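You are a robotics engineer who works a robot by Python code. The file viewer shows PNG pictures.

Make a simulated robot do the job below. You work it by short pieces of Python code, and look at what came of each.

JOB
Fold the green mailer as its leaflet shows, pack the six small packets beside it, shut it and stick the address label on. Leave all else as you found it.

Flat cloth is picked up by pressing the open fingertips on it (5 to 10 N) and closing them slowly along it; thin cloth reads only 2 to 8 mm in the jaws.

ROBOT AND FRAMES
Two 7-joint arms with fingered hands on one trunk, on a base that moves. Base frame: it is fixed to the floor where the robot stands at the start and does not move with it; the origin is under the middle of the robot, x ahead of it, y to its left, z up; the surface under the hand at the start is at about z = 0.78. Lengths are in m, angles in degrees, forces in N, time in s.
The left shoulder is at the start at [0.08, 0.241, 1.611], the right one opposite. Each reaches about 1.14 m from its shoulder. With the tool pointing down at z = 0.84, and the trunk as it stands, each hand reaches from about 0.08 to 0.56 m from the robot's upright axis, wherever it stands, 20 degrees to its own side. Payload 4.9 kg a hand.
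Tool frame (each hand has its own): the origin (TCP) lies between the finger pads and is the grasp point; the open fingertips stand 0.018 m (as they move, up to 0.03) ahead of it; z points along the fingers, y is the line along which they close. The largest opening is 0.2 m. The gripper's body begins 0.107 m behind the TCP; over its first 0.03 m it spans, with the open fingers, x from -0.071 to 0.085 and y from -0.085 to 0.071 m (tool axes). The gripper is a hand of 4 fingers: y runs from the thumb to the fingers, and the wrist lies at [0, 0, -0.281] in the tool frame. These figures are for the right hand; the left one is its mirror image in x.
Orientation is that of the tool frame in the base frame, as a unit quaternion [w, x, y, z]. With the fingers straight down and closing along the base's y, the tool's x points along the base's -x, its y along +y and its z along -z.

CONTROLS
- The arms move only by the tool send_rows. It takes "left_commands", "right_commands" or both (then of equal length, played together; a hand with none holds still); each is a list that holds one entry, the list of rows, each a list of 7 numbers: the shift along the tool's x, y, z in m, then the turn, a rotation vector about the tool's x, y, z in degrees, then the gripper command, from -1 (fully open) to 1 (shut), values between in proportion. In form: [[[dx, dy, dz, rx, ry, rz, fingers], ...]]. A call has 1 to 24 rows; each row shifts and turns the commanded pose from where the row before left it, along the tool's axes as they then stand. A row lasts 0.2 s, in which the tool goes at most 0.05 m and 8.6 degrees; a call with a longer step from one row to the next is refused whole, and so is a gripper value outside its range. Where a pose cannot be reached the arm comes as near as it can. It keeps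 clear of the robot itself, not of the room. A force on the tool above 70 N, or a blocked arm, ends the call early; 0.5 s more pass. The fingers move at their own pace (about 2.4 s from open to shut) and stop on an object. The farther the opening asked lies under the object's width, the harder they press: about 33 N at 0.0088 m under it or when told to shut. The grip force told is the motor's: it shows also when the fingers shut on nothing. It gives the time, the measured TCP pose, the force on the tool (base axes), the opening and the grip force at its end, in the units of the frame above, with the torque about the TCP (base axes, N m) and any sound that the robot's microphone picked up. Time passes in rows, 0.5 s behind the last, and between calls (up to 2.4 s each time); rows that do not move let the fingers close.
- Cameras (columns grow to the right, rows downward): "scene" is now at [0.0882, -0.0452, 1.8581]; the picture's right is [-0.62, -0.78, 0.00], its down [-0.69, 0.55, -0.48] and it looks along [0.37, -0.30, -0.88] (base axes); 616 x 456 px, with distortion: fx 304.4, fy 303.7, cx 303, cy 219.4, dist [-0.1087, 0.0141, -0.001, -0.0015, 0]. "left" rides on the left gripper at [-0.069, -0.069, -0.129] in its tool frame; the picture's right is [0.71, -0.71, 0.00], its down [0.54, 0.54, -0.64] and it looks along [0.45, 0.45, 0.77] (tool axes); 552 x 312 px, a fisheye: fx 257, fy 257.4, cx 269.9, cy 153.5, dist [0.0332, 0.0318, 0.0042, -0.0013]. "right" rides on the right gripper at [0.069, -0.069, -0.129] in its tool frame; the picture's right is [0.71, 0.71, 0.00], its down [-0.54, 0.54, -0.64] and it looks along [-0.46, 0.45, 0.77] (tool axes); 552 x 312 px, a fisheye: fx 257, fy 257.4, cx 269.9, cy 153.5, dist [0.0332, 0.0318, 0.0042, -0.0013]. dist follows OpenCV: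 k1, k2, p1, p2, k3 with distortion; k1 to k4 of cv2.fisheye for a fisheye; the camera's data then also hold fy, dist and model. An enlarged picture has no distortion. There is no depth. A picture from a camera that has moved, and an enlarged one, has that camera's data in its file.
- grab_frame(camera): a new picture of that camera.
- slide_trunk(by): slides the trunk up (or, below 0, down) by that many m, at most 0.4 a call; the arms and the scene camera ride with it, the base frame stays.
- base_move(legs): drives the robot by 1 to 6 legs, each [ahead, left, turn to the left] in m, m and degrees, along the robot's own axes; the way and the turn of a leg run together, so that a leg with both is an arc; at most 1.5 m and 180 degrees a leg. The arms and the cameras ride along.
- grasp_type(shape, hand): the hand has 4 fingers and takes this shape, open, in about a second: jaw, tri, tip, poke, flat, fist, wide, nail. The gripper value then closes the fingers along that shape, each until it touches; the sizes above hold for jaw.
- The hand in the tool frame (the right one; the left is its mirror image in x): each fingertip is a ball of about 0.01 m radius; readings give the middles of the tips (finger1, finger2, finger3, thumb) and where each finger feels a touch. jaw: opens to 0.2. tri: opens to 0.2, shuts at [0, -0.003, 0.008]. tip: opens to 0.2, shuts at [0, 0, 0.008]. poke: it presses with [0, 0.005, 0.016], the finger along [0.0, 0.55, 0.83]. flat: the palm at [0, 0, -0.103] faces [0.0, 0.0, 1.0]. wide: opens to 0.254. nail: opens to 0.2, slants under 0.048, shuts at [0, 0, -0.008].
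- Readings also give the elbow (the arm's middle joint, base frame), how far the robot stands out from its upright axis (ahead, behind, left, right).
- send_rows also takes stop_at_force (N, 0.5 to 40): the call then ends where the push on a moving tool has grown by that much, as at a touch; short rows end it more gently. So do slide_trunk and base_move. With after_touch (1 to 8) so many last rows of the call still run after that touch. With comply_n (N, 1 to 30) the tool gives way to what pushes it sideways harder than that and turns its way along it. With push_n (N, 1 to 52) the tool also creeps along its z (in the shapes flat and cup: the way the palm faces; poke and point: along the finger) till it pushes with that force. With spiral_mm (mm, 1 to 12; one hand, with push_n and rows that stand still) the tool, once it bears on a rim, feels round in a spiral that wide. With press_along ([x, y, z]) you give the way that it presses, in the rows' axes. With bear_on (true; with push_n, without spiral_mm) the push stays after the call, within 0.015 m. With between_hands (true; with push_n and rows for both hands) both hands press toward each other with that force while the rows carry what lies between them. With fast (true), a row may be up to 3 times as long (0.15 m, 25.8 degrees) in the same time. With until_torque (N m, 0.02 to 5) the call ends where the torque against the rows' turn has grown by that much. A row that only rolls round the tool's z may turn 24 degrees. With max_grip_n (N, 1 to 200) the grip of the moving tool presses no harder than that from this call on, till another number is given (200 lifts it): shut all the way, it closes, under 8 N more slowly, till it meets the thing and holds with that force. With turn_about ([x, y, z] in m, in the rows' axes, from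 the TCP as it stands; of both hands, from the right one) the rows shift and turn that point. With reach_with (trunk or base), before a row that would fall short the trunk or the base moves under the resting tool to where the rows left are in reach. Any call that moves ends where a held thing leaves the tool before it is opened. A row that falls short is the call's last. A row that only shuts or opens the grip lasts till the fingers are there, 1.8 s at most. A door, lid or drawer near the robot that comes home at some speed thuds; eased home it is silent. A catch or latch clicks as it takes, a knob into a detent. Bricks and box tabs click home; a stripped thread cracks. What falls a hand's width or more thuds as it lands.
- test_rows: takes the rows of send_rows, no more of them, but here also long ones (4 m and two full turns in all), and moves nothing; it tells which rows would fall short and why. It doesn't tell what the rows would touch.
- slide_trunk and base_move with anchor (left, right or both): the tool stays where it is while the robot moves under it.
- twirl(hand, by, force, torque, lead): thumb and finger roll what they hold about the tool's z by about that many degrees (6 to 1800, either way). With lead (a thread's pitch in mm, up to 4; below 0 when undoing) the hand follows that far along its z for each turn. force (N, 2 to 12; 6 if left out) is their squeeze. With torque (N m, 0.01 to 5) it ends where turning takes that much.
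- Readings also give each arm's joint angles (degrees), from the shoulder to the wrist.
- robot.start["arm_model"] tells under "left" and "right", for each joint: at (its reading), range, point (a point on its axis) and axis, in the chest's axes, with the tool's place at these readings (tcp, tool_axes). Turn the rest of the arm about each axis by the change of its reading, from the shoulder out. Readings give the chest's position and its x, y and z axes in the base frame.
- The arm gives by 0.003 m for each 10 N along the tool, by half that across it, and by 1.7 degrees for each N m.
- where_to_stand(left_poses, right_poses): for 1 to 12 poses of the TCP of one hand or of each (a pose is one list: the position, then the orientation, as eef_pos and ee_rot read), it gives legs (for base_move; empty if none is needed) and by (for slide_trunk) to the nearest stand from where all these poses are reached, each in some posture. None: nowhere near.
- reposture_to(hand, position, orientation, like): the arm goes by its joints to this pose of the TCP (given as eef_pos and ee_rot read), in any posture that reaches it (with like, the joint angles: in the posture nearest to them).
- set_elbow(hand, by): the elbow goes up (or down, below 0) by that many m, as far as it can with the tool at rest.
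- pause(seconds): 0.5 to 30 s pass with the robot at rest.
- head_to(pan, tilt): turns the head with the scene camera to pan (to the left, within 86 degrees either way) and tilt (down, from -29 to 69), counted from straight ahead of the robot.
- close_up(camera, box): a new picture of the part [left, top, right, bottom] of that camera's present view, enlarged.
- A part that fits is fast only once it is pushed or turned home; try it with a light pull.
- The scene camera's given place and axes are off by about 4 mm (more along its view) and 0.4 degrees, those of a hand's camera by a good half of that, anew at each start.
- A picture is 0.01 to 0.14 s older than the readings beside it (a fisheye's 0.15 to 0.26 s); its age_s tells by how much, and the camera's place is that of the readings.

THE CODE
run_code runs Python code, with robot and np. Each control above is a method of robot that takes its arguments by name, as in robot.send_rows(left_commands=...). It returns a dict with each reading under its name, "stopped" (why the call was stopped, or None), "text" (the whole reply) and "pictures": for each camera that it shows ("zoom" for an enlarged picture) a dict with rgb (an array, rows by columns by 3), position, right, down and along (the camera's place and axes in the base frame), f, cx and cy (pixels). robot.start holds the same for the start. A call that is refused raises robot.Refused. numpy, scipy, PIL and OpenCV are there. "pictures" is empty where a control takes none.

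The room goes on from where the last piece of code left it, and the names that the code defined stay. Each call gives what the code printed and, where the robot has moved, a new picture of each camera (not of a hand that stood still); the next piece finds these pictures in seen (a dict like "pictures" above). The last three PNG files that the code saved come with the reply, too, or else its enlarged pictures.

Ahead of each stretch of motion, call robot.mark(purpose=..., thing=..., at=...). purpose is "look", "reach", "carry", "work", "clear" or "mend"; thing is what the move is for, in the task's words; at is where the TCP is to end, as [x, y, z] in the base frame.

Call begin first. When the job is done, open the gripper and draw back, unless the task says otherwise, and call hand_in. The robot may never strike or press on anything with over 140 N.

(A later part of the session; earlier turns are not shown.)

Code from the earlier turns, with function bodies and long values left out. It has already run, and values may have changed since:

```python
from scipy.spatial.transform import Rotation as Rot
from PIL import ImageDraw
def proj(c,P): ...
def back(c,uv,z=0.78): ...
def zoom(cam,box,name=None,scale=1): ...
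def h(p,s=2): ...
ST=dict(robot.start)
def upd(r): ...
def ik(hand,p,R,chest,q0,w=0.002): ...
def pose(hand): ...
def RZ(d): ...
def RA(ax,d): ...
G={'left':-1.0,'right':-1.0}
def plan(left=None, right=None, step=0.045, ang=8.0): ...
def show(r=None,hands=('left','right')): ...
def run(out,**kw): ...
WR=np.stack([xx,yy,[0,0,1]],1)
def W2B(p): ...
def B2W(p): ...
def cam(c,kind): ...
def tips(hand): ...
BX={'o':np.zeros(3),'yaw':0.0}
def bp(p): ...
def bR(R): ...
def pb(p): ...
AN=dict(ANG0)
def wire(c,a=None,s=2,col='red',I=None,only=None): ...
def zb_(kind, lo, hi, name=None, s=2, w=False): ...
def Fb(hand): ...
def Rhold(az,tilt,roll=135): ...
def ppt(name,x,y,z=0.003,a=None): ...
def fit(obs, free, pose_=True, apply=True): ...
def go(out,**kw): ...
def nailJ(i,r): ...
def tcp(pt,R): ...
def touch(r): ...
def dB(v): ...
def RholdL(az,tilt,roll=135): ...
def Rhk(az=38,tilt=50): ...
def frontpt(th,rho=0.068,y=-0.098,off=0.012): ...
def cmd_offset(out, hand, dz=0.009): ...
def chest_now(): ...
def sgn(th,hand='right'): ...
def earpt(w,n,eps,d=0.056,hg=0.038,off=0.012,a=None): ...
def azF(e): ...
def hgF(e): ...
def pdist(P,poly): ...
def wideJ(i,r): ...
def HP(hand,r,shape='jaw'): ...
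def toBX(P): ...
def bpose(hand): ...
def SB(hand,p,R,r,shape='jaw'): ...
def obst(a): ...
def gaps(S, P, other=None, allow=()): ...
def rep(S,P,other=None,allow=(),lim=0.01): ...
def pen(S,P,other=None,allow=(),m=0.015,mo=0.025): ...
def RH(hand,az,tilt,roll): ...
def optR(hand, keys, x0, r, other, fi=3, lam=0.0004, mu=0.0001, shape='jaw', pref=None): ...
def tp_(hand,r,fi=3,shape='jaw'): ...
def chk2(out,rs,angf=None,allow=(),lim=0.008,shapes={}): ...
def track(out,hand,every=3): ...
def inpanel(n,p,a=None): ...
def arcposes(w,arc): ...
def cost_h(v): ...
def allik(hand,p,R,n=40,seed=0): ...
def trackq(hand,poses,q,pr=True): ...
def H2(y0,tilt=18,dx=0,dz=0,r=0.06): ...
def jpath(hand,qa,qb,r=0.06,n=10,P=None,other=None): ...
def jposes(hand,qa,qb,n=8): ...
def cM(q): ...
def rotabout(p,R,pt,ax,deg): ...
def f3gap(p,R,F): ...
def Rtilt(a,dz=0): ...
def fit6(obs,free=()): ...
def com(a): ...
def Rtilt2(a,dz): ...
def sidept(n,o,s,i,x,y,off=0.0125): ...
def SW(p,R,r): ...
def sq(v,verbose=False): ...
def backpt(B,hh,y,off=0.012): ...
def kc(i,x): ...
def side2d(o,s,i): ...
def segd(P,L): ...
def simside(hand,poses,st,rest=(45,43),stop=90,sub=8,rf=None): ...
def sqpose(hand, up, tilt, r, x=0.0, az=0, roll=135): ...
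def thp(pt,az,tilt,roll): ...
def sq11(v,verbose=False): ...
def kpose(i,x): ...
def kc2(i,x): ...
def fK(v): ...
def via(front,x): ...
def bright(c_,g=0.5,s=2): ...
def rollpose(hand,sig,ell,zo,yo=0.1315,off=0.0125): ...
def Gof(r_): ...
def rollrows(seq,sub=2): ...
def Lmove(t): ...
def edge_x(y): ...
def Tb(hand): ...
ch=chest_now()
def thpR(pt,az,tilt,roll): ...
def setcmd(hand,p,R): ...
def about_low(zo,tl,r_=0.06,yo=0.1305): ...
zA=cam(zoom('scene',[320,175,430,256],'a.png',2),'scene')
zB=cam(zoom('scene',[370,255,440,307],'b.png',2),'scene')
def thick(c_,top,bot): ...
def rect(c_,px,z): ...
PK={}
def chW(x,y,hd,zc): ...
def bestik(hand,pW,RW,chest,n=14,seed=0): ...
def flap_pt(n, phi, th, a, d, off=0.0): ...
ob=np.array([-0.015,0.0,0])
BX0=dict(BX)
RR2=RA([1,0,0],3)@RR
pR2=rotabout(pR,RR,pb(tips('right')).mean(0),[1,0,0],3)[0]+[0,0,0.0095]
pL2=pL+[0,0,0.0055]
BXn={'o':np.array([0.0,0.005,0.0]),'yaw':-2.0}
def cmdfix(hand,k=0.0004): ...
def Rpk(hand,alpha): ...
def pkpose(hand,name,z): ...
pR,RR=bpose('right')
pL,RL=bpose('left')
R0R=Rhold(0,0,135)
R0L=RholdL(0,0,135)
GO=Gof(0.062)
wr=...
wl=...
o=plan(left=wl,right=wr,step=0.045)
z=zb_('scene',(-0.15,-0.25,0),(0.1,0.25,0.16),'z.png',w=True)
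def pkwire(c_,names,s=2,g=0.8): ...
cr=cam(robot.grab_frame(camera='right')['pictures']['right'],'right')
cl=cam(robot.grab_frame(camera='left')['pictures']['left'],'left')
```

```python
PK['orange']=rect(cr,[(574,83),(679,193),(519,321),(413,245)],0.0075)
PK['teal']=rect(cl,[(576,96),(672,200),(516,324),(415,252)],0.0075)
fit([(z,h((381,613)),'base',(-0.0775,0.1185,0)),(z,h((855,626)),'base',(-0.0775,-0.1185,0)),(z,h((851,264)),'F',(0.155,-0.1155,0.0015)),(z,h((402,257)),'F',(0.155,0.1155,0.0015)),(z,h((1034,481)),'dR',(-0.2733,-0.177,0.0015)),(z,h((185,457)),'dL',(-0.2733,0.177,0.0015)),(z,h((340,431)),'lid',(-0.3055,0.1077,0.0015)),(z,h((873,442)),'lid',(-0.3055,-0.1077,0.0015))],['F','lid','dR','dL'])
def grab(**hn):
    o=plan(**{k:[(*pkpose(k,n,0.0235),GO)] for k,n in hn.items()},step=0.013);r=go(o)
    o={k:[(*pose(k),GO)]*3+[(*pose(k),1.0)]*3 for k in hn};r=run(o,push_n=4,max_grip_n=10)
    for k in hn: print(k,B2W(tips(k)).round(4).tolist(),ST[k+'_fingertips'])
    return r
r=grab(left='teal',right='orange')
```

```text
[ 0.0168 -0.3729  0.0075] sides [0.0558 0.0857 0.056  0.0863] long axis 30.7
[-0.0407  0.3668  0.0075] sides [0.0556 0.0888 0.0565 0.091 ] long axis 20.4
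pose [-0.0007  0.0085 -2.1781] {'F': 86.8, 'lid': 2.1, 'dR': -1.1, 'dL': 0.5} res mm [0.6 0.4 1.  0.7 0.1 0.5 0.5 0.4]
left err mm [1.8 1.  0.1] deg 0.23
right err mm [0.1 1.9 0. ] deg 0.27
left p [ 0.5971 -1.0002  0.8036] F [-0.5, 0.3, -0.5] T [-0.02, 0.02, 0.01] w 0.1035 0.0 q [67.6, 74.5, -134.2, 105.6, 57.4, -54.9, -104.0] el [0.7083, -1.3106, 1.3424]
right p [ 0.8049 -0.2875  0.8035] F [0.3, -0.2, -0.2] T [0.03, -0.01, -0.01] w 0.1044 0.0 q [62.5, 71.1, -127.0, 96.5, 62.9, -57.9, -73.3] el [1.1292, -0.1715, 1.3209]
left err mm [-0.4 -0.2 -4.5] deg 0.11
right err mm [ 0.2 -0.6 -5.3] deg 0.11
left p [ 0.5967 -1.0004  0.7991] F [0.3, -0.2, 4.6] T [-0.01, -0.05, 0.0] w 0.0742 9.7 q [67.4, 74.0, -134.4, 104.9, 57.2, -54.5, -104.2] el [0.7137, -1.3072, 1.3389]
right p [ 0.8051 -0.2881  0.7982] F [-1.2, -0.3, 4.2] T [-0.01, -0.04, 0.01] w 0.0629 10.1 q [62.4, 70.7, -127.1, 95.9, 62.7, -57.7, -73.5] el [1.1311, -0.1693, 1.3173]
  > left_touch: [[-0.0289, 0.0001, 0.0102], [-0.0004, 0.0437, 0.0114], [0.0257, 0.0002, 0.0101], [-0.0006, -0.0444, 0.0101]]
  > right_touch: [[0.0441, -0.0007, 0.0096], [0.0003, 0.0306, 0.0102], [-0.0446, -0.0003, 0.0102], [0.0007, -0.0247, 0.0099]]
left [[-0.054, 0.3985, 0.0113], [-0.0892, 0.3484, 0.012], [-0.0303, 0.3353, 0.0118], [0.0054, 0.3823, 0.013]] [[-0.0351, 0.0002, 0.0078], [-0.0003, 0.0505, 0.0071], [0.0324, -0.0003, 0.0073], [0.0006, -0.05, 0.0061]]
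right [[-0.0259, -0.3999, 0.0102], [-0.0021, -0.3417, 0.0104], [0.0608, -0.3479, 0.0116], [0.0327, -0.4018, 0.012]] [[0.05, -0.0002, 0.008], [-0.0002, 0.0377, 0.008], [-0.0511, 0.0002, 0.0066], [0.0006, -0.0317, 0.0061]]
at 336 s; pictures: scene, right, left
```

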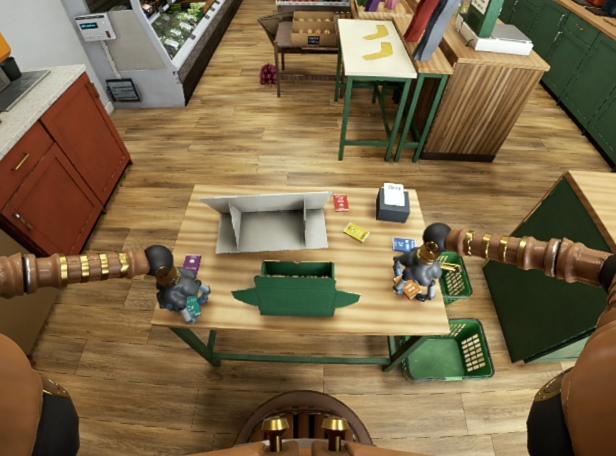

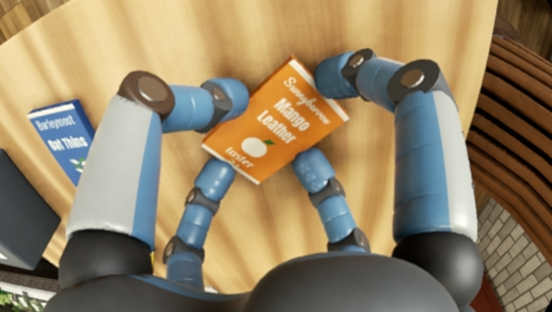

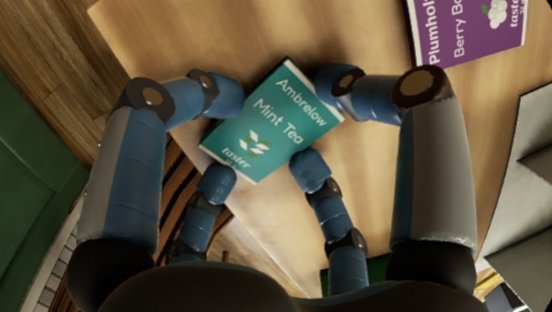

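```python
ZG={k:B2W(pose(k)[0])[2] for k in('left','right')};print(ZG)
def liftrows(k,dzs=(0.004,0.011,0.02,0.032)):
    p,R=pose(k);return [(p+[0,0,d],R,1.0) for d in dzs]
o={k:liftrows(k) for k in('left','right')}
robot.mark(purpose='carry',thing='orange and teal packets',at=bp((0.002,0,0.023)).tolist())
r=go(o)
print(ST['left_fingertips'],ST['right_fingertips'])
```

```text
{'left': np.float64(0.019100000000000006), 'right': np.float64(0.018199999999999994)}
left err mm [  0.1  -0.9 -12.4] deg 0.14
right err mm [ -2.4   0.9 -12.1] deg 0.11
STOPPED: stopped in row 4 (left hand): the held thing left the tool; the commanded pose is now the measured one
left p [ 0.5968 -1.0013  0.8187] F [-0.5, -0.1, 0.3] T [0.01, -0.03, -0.02] w 0.0543 0.1 q [67.9, 75.8, -133.5, 107.5, 58.0, -55.7, -103.6] el [0.7099, -1.3148, 1.3506]
right p [ 0.8027 -0.2872  0.8181] F [-0.7, -0.5, -0.2] T [-0.03, -0.01, -0.01] w 0.0591 10.3 q [63.0, 72.1, -126.1, 98.2, 63.4, -59.1, -73.1] el [1.1317, -0.1678, 1.3291]
  > right_touch: [[0.0441, 0.0, 0.0162], [-0.0044, 0.0272, 0.0163], [-0.0447, -0.0011, 0.0172], [-0.0041, -0.0289, 0.0168]]
[[-0.0287, 0.0, 0.0078], [0.0009, 0.0403, 0.0082], [0.0248, 0.0, 0.0081], [-0.0006, -0.0421, 0.0074]] [[0.0463, 0.0, 0.0075], [-0.0011, 0.0296, 0.0051], [-0.0461, 0.0, 0.0054], [-0.0003, -0.0277, 0.0056]]
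at 337 s; pictures: scene, right, left
```

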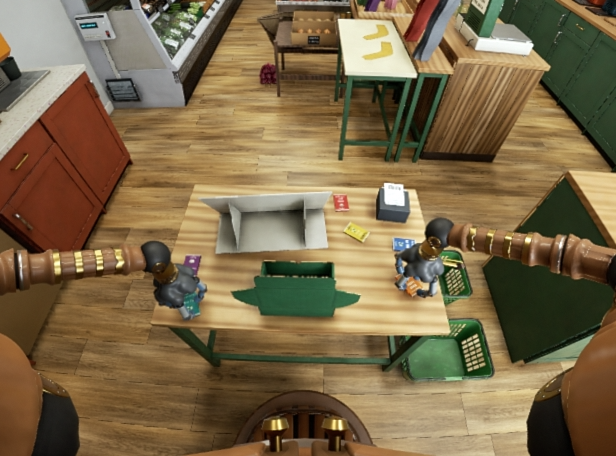

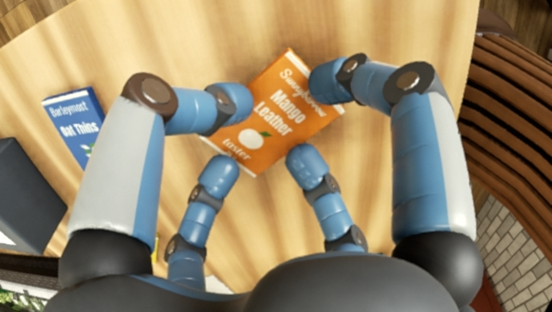

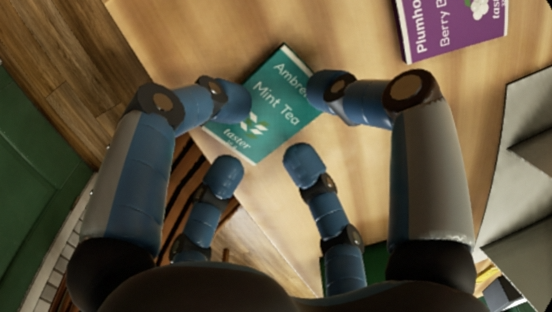

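```python
g=robot.grab_frame(camera='right');print([k for k in g.keys()]);print(g['text'][:600])
zr=cam(zoom('right',[190,40,370,200],'r.png',2),'right')
p=B2W(pose('right')[0]);c_=cam(robot.grab_frame(camera='scene')['pictures']['scene'],'scene');q=proj(c_,pose('right')[0])[0]
zs=cam(zoom('scene',[int(q[0]-40),int(q[1]-30),int(q[0]+40),int(q[1]+30)],'z.png',2),'scene')
zl=cam(zoom('left',[190,40,370,200],'l.png',2),'left')
```

```text
['stopped', 'text', 'taken', 'pictures']
taken
at 339 s; pictures: r.png, z.png, l.png
```

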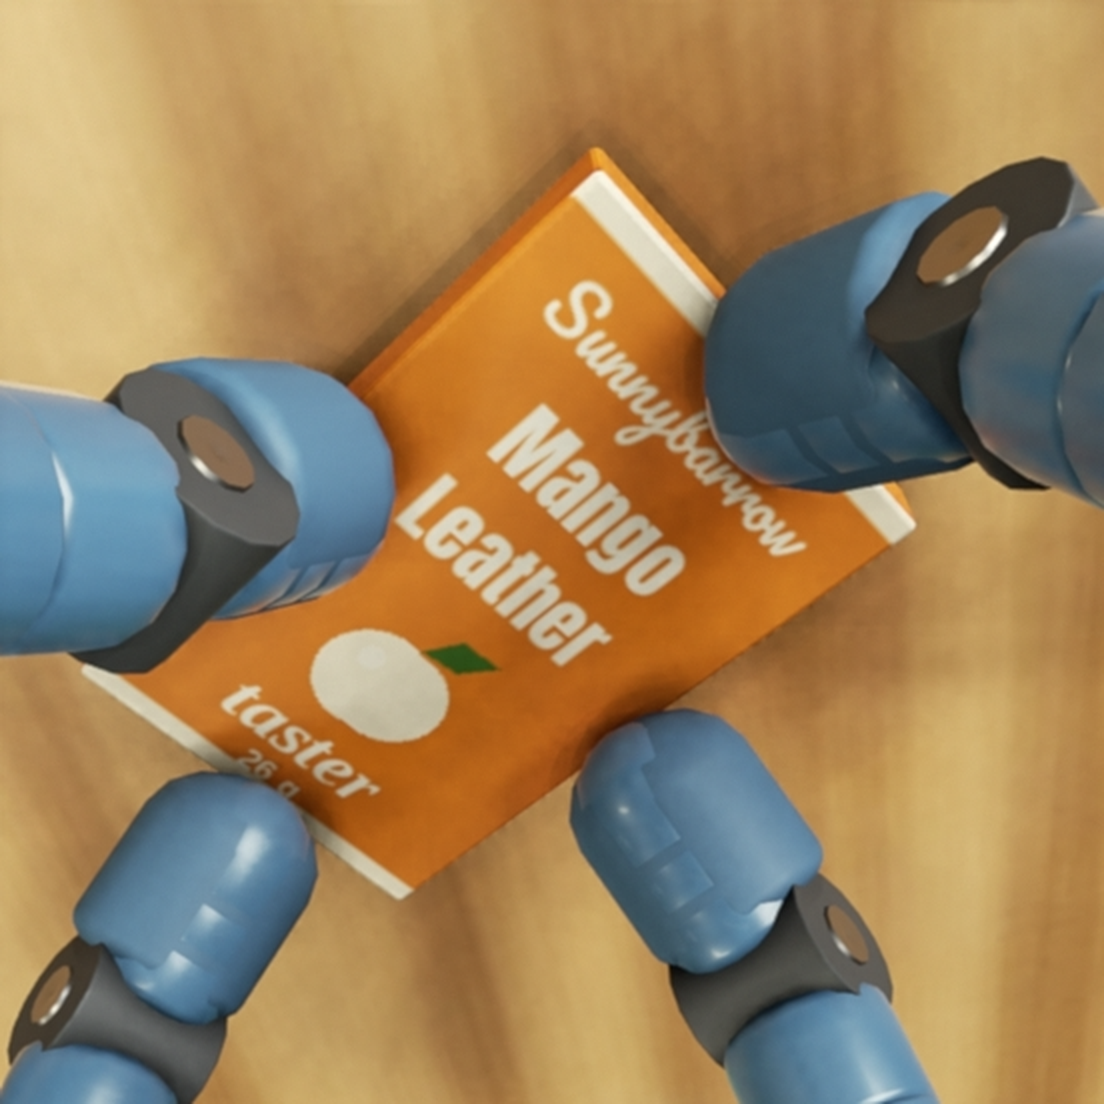

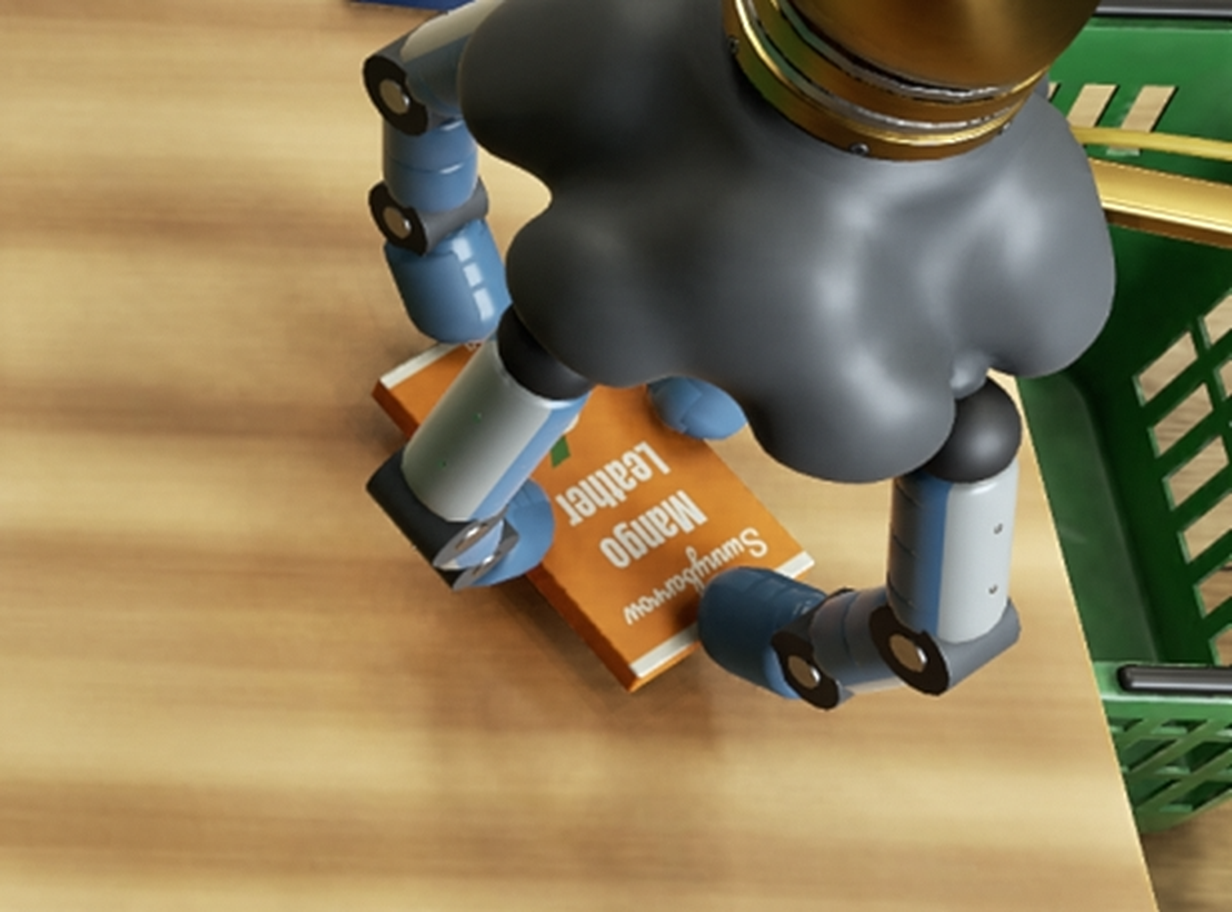

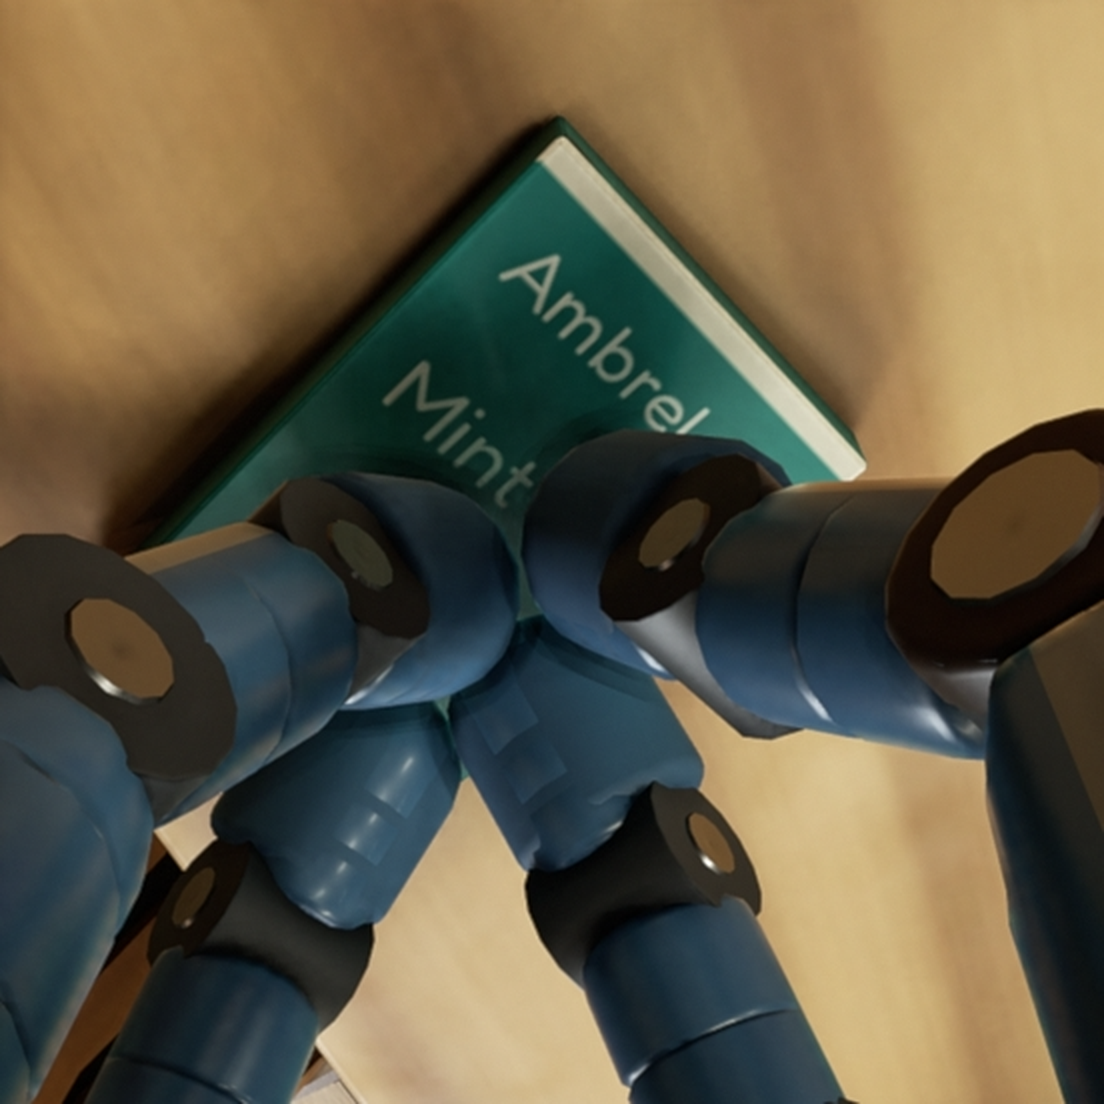

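```python
def carry_wp(hand,zrel,xy=(0.002,0.0)):
    sg=1 if hand=='left' else -1;R0_=RH(hand,0,0,135);p,R=pose(hand);pbx=pb(p)
    mid=np.array([0.5*(pbx[0]+0.014),0.5*(pbx[1]+sg*0.2),0.10]);Rm=R@Rot.from_rotvec(0.55*Rot.from_matrix(R.T@bR(R0_)).as_rotvec()).as_matrix()
    return [(bp(pbx*[1,1,0]+[0,-sg*0.008,max(pbx[2]+0.012,0.055)]),R,1.0,0.018),(bp(mid),Rm,1.0,0.03),(*tcp((0.014,sg*0.195,0.127),R0_),1.0,0.035),(*tcp((0.012,sg*0.08,0.131),R0_),1.0,0.04),(*tcp((0.007,sg*0.025,0.127),R0_),1.0,0.03),(*tcp((xy[0]+0.001,xy[1]+sg*0.003,0.10),R0_),1.0,0.02),(*tcp((*xy,zrel+0.012),R0_),1.0,0.022),(*tcp((*xy,zrel),R0_),1.0,0.006)]
def pad(o):
    n=max(len(v) for v in o.values());return {k:v+[v[-1]]*(n-len(v)) for k,v in o.items()}
oR_=plan(right=carry_wp('right',0.0285));oL_=plan(left=[(pose('left')[0],pose('left')[1],GO),(*pkpose('left','teal',0.036),GO)])
o=pad({**oR_,**oL_});print(len(o['right']))
chk2({'right':o['right']},{'left':0.062,'right':0.046},lim=0.006)
robot.mark(purpose='carry',thing='orange packet',at=o['right'][-1][0].tolist())
r=go(o)
print(pb(tips('right')).round(4),ST['right_fingertips'])
cl=cam(robot.grab_frame(camera='left')['pictures']['left'],'left');pkwire(cl,['teal']).save('l.png')
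cr=cam(robot.grab_frame(camera='right')['pictures']['right'],'right');wire(cr,I=bright(cr,0.6)).save('r.png')
```

```text
21
20 [('right', {'base': (6, 'f1')})]
right err mm [ 1.1 -2.2 -0.1] deg 0.24
left err mm [ 0.6  0.2 -0.5] deg 0.04
right p [ 0.6847 -0.6535  0.8084] F [-0.4, 0.0, -0.5] T [0.0, -0.01, 0.03] w 0.0587 9.7 q [22.4, 60.8, -114.9, 92.5, 57.1, -69.8, -50.7] el [0.9042, -0.341, 1.2573]
left p [ 0.5959 -1.001   0.8155] F [0.3, -0.5, -0.4] T [-0.01, 0.03, 0.02] w 0.1036 0.0 q [67.9, 75.7, -133.6, 107.2, 57.9, -55.6, -103.6] el [0.7119, -1.3123, 1.3519]
  > right_touch: [[0.044, -0.0001, 0.017], [-0.0034, 0.028, 0.0165], [-0.0428, -0.0014, 0.0169], [-0.0041, -0.0284, 0.0167]]
[[-0.0327 -0.0311  0.0209]
 [-0.02    0.0233  0.0232]
 [ 0.0327  0.0341  0.023 ]
 [ 0.0199 -0.0178  0.0229]] [[0.0463, 0.0, 0.0075], [-0.0011, 0.0296, 0.0051], [-0.0461, 0.0, 0.0054], [-0.0003, -0.0277, 0.0056]]
at 343 s; pictures: scene, right, left, l.png, r.png
```

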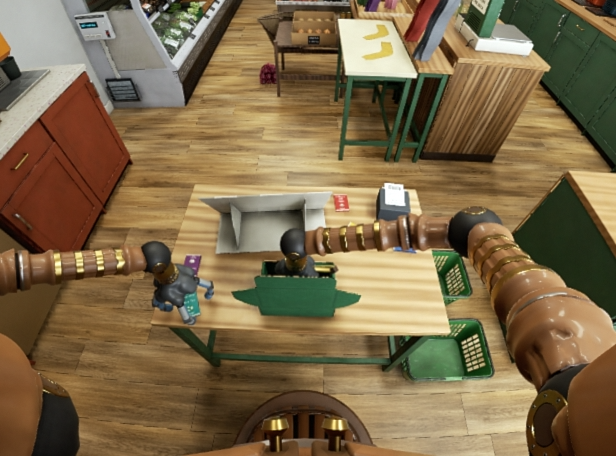

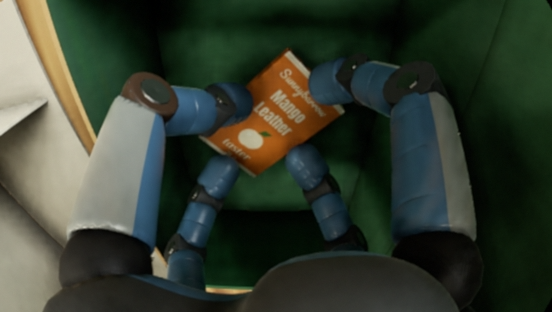

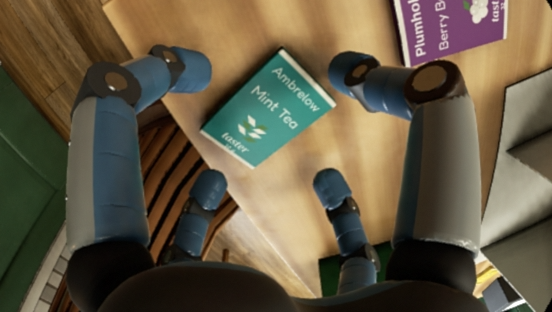

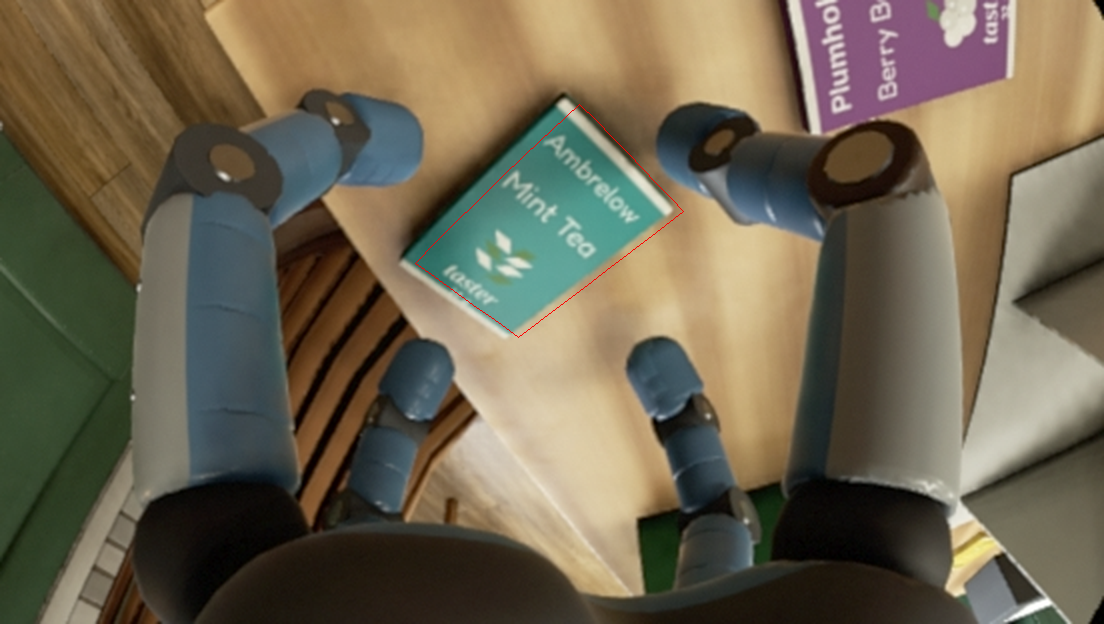

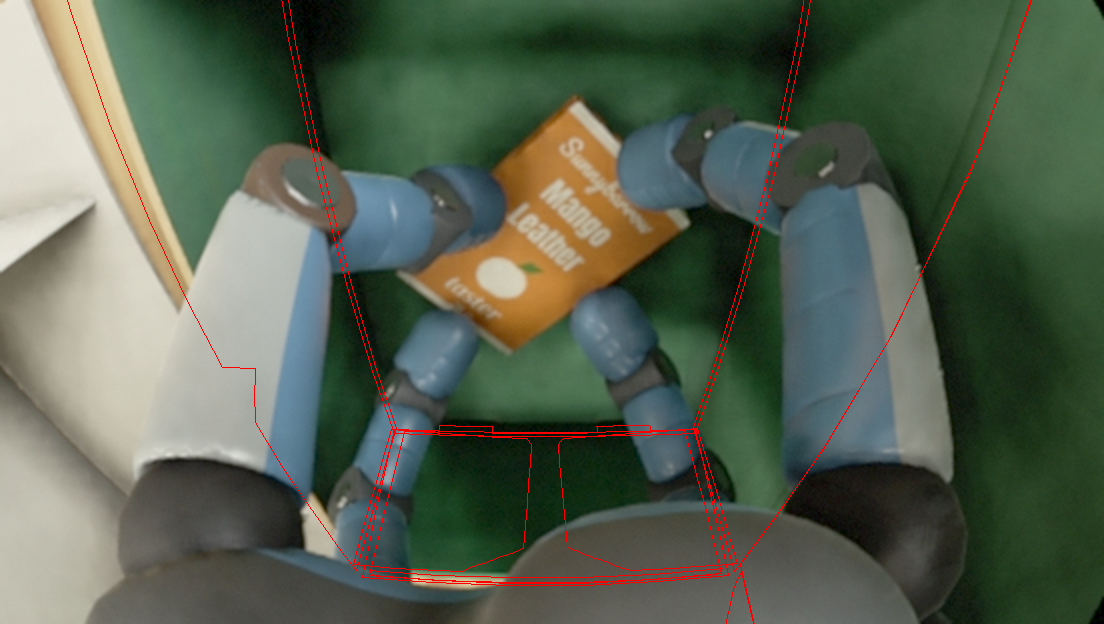

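```python
PK['teal']=rect(cl,[(565,97),(673,208),(508,337),(399,264)],0.0075)
a_,b_=[B2W(back(zA,h(q),0.7875)[0]) for q in[(803,699),(1059,726)]];u=(a_-b_)/np.linalg.norm(a_-b_);print(np.linalg.norm(a_-b_))
PK['blue']=((a_+b_)/2+0.0277*np.array([-u[1],u[0],0]),np.degrees(np.arctan2(u[1],u[0])));print(PK['blue'])
a_,b_=[B2W(back(cl,h(q),0.7875)[0]) for q in[(808,133),(1013,78)]];u=(b_-a_)/np.linalg.norm(a_-b_);print(np.linalg.norm(a_-b_))
PK['purple']=((a_+b_)/2+0.0277*np.array([-u[1],u[0],0]),np.degrees(np.arctan2(u[1],u[0])));print(PK['purple'])
GR=Gof(0.054)
def leave_wp(hand,name,zh=0.045):
    sg=1 if hand=='left' else -1;R0_=RH(hand,0,0,135);p,R=bpose(hand)
    w=[(*tcp(p,R),GR),(*tcp(p+[0,0,0.001],R),GR),(*tcp(p+[0,0,0.012],R),GR),(*tcp((0.003,sg*0.003,0.085),R0_),GR),(*tcp((0.010,sg*0.025,0.115),R0_),GR),(*tcp((0.016,sg*0.10,0.121),R0_),GR)]
    if name: w+=[(*tcp((0.03,sg*0.19,0.12),R0_),GO),(*pkpose(hand,name,zh+0.03),GO),(*pkpose(hand,name,zh),GO)]
    return w
oR_=plan(right=leave_wp('right','blue'));oL_=plan(left=[(*pkpose('left','teal',0.0235),GO)],step=0.007)
o=pad({**oR_,**oL_});print(len(o['right']));chk2({'right':o['right']},{'left':0.062,'right':0.056},lim=0.005)
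robot.mark(purpose='reach',thing='blue packet (and teal packet again)',at=o['right'][-1][0].tolist())
r=go(o)
cr=cam(robot.grab_frame(camera='right')['pictures']['right'],'right');pkwire(cr,['blue']).save('r.png')
cl=cam(robot.grab_frame(camera='left')['pictures']['left'],'left');pkwire(cl,['teal','purple']).save('l.png')
```

```text
[-0.0449  0.3698  0.0075] sides [0.0566 0.0884 0.0565 0.0901] long axis 20.7
0.08743982592947948
(array([ 0.185 , -0.3957,  0.0075]), np.float64(81.81748870287954))
0.09149561617361089
(array([0.109 , 0.3942, 0.0075]), np.float64(-3.4423888404253042))
18
right err mm [ 0.6  2.7 -0.5] deg 0.38
left err mm [0.5 1.6 0.5] deg 0.06
right p [ 0.6563 -0.2056  0.8245] F [-0.6, 0.2, 0.0] T [0.02, -0.01, -0.06] w 0.103 0.0 q [45.8, 72.2, -118.2, 67.8, 82.6, -57.6, -144.2] el [1.0095, -0.2053, 1.3355]
left p [ 0.5986 -1.0038  0.804 ] F [-0.3, 0.0, -0.1] T [-0.03, -0.02, 0.0] w 0.1036 0.1 q [68.2, 74.7, -134.4, 106.0, 57.2, -54.7, -103.7] el [0.7155, -1.317, 1.3421]
at 347 s; pictures: scene, right, left, r.png, l.png
```

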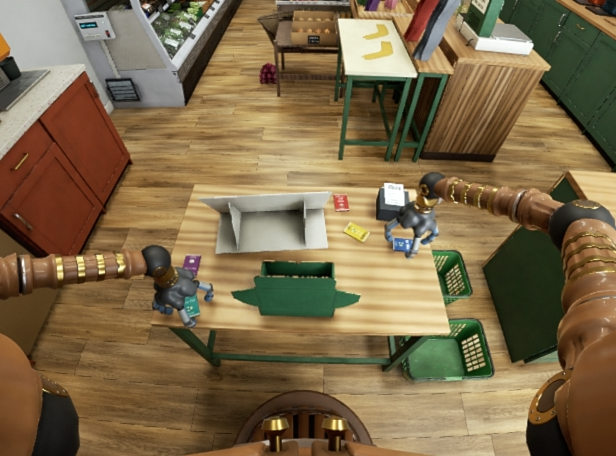

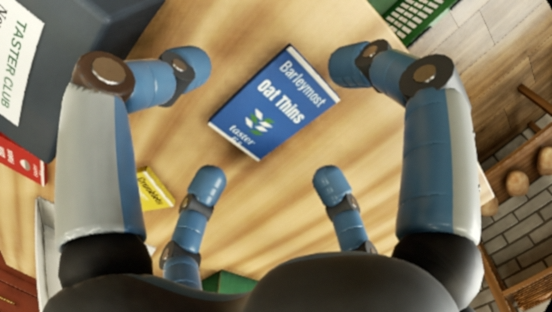

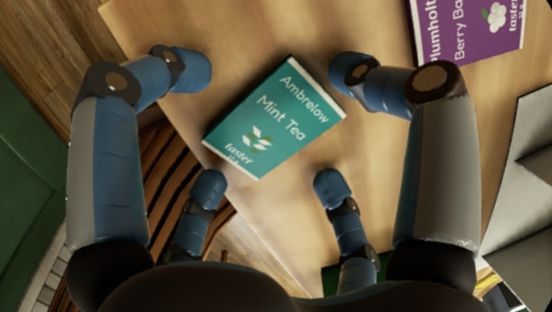

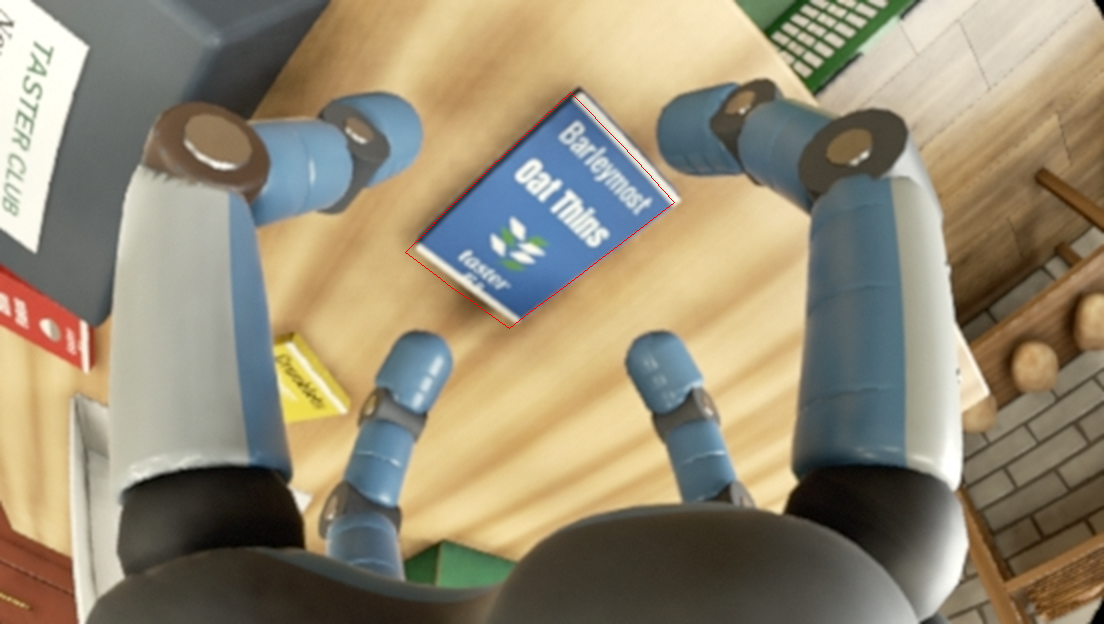

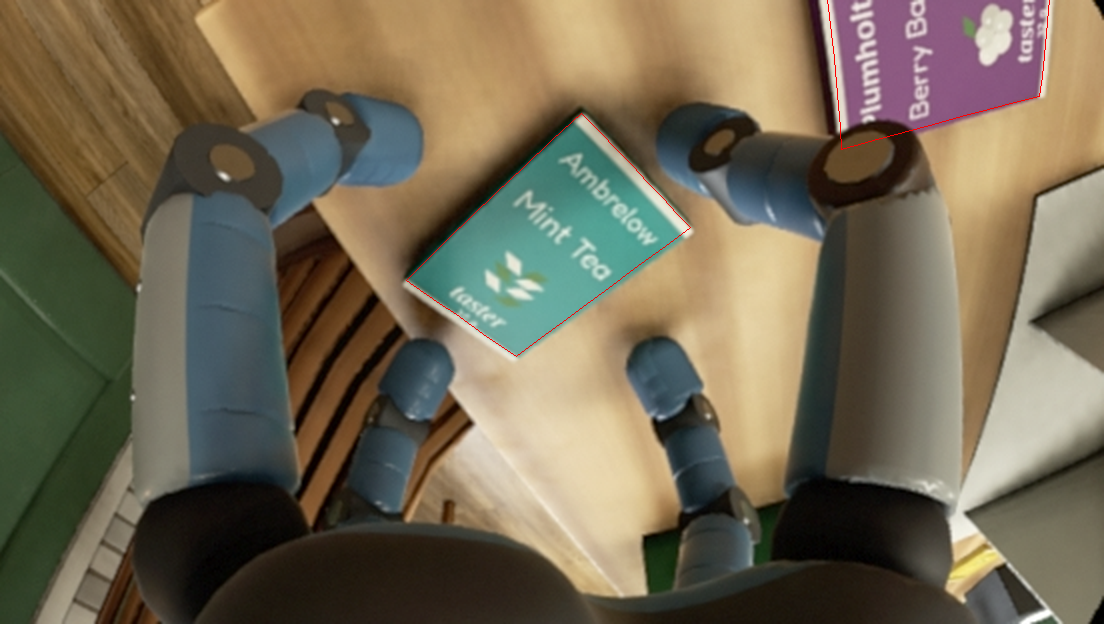

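```python
PK['blue']=rect(cr,[(580,90),(681,199),(517,322),(416,246)],0.0075)
G58=Gof(0.0595)
o=plan(right=[(*pkpose('right','blue',0.0235),G58)],step=0.012);r=go(o)
def shut(hands,N=6):
    o={k:[(*pose(k),G[k])]*3+[(*pose(k),1.0)]*2 for k in hands};r=run(o,push_n=N,max_grip_n=10)
    for k in hands: print(k,B2W(pose(k)[0]).round(4),ST[k+'_fingertips'])
def slowlift(hands):
    dz=np.cumsum([0.003,0.0015,0.001,0.001,0.001,0.001,0.001,0.001,0.0015,0.003,0.005])
    r=run({k:liftrows(k,dz) for k in hands})
    for k in hands: print(k,B2W(pose(k)[0]).round(4),ST[k+'_fingertips'])
    return r
shut(('left','right'))
robot.mark(purpose='carry',thing='teal and blue packets',at=bp((0.002,0,0.036)).tolist())
r=slowlift(('left','right'))
```

```text
[ 0.1838 -0.3995  0.0075] sides [0.0544 0.0846 0.054  0.0842] long axis 81.6
right err mm [-1.3 -1.3  1.8] deg 0.3
right p [ 0.657  -0.2064  0.8053] F [0.3, 0.7, -0.2] T [-0.01, 0.01, 0.01] w 0.0985 0.0 q [45.1, 70.3, -118.5, 65.7, 81.1, -56.5, -143.8] el [1.0083, -0.2132, 1.3213]
left err mm [ 0.9 -1.7 -4.9] deg 0.08
right err mm [ 0.6 -0.8 -6.2] deg 0.23
left p [ 0.5995 -1.0055  0.7988] F [1.3, 0.2, 3.3] T [0.1, -0.07, 0.02] w 0.0758 9.7 q [68.0, 74.3, -134.6, 105.3, 57.3, -54.5, -104.1] el [0.7152, -1.3124, 1.3409]
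right p [ 0.6576 -0.2072  0.7991] F [0.1, 0.1, 5.3] T [-0.09, 0.04, -0.01] w 0.0631 10.5 q [44.8, 69.6, -118.3, 64.7, 81.0, -56.2, -144.3] el [1.004, -0.2129, 1.3128]
  > left_touch: [[-0.028, 0.0008, 0.0099], [-0.0002, 0.0507, 0.0165], [0.0299, -0.0022, 0.013], [-0.0002, -0.0428, 0.0099]]
  > right_touch: [[0.0424, 0.0001, 0.0099], [0.0, 0.0289, 0.0097], [-0.0464, 0.0, 0.0106], [0.0, -0.0278, 0.0093]]
left [-0.0462  0.3694  0.0188] [[-0.0365, 0.0003, 0.0082], [0.0001, 0.0532, 0.0078], [0.0362, 0.0006, 0.0081], [-0.0003, -0.0508, 0.0077]]
right [ 0.1836 -0.3974  0.0191] [[0.0496, 0.0003, 0.0074], [0.0004, 0.0362, 0.0071], [-0.0521, 0.0, 0.0069], [0.0, -0.0326, 0.0073]]
left err mm [-0.9 -0.6 -0.3] deg 0.18
right err mm [ 1.2  0.  -1.7] deg 0.19
STOPPED: stopped in row 11 (right hand): the held thing left the tool; the commanded pose is now the measured one
left p [ 0.5986 -1.0061  0.8185] F [-0.4, -0.2, 0.0] T [-0.03, 0.01, 0.01] w 0.0673 10.0 q [68.7, 76.0, -133.9, 107.8, 57.8, -55.4, -103.4] el [0.7147, -1.3176, 1.3514]
right p [ 0.6588 -0.2072  0.8174] F [0.1, -0.2, -0.6] T [-0.02, 0.04, 0.0] w 0.0574 10.6 q [46.0, 71.2, -117.9, 67.7, 80.6, -57.5, -142.9] el [1.0137, -0.2073, 1.3274]
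  > left_touch: [[-0.0279, 0.001, 0.0168], [-0.0012, 0.0434, 0.0169], [0.0277, -0.0014, 0.0167], [-0.0003, -0.0452, 0.0171]]
  > right_touch: [[0.0434, -0.0049, 0.0171], [-0.0035, 0.0257, 0.0154], [-0.0453, -0.0063, 0.018], -]
left [-0.0455  0.3702  0.0385] [[-0.0313, -0.0012, 0.0069], [-0.0002, 0.0448, 0.006], [0.0306, -0.0013, 0.0062], [-0.0007, -0.0431, 0.0058]]
right [ 0.1825 -0.3978  0.0374] [[0.0452, -0.0021, 0.0066], [0.0002, 0.0294, 0.0046], [-0.0474, -0.0019, 0.0071], [-0.0006, -0.0246, 0.004]]
at 355 s; pictures: scene, right, left
```

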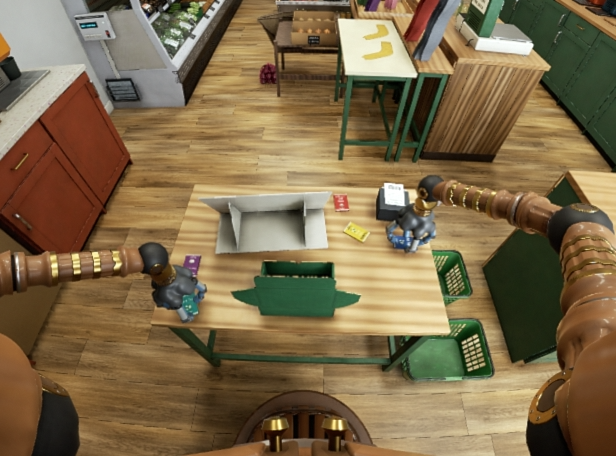

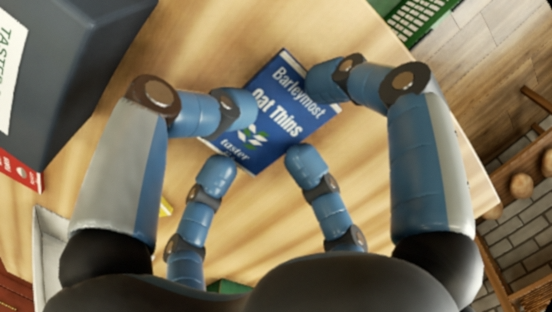

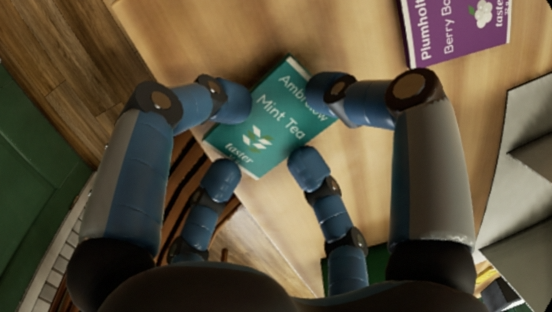

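```python
r=upd(robot.pause(seconds=0.5));show(r);print(ST['right_fingertips'],ST['left_fingertips'])
zr=cam(zoom('right',[190,40,370,200],'r.png',2),'right')
c_=cam(robot.grab_frame(camera='scene')['pictures']['scene'],'scene');q=proj(c_,pose('right')[0])[0]
zs=cam(zoom('scene',[int(q[0]-40),int(q[1]-30),int(q[0]+40),int(q[1]+30)],'z.png',2),'scene')
```

```text
left p [ 0.5986 -1.0061  0.8184] F [0.2, -0.1, -0.6] T [0.02, 0.0, -0.04] w 0.0673 10.3 q [68.7, 76.0, -133.9, 107.8, 57.8, -55.4, -103.4] el [0.7132, -1.3177, 1.3542]
right p [ 0.6588 -0.2071  0.8173] F [-0.2, 1.3, -0.7] T [-0.01, 0.01, 0.0] w 0.0574 9.5 q [46.0, 71.2, -117.9, 67.7, 80.6, -57.5, -142.9] el [1.0137, -0.2073, 1.3274]
  > left_touch: [[-0.0277, 0.0009, 0.0167], [-0.001, 0.0429, 0.0173], [0.0277, -0.0013, 0.0169], [0.0005, -0.0442, 0.0165]]
  > right_touch: [[0.0428, -0.0052, 0.0167], [-0.0038, 0.0261, 0.0158], [-0.0447, -0.0062, 0.0178], -]
[[0.0452, -0.0021, 0.0066], [0.0002, 0.0294, 0.0046], [-0.0474, -0.0019, 0.0071], [-0.0006, -0.0246, 0.004]] [[-0.0313, -0.0012, 0.0069], [-0.0002, 0.0448, 0.006], [0.0306, -0.0013, 0.0062], [-0.0007, -0.0431, 0.0058]]
at 358 s; pictures: scene, r.png, z.png
```

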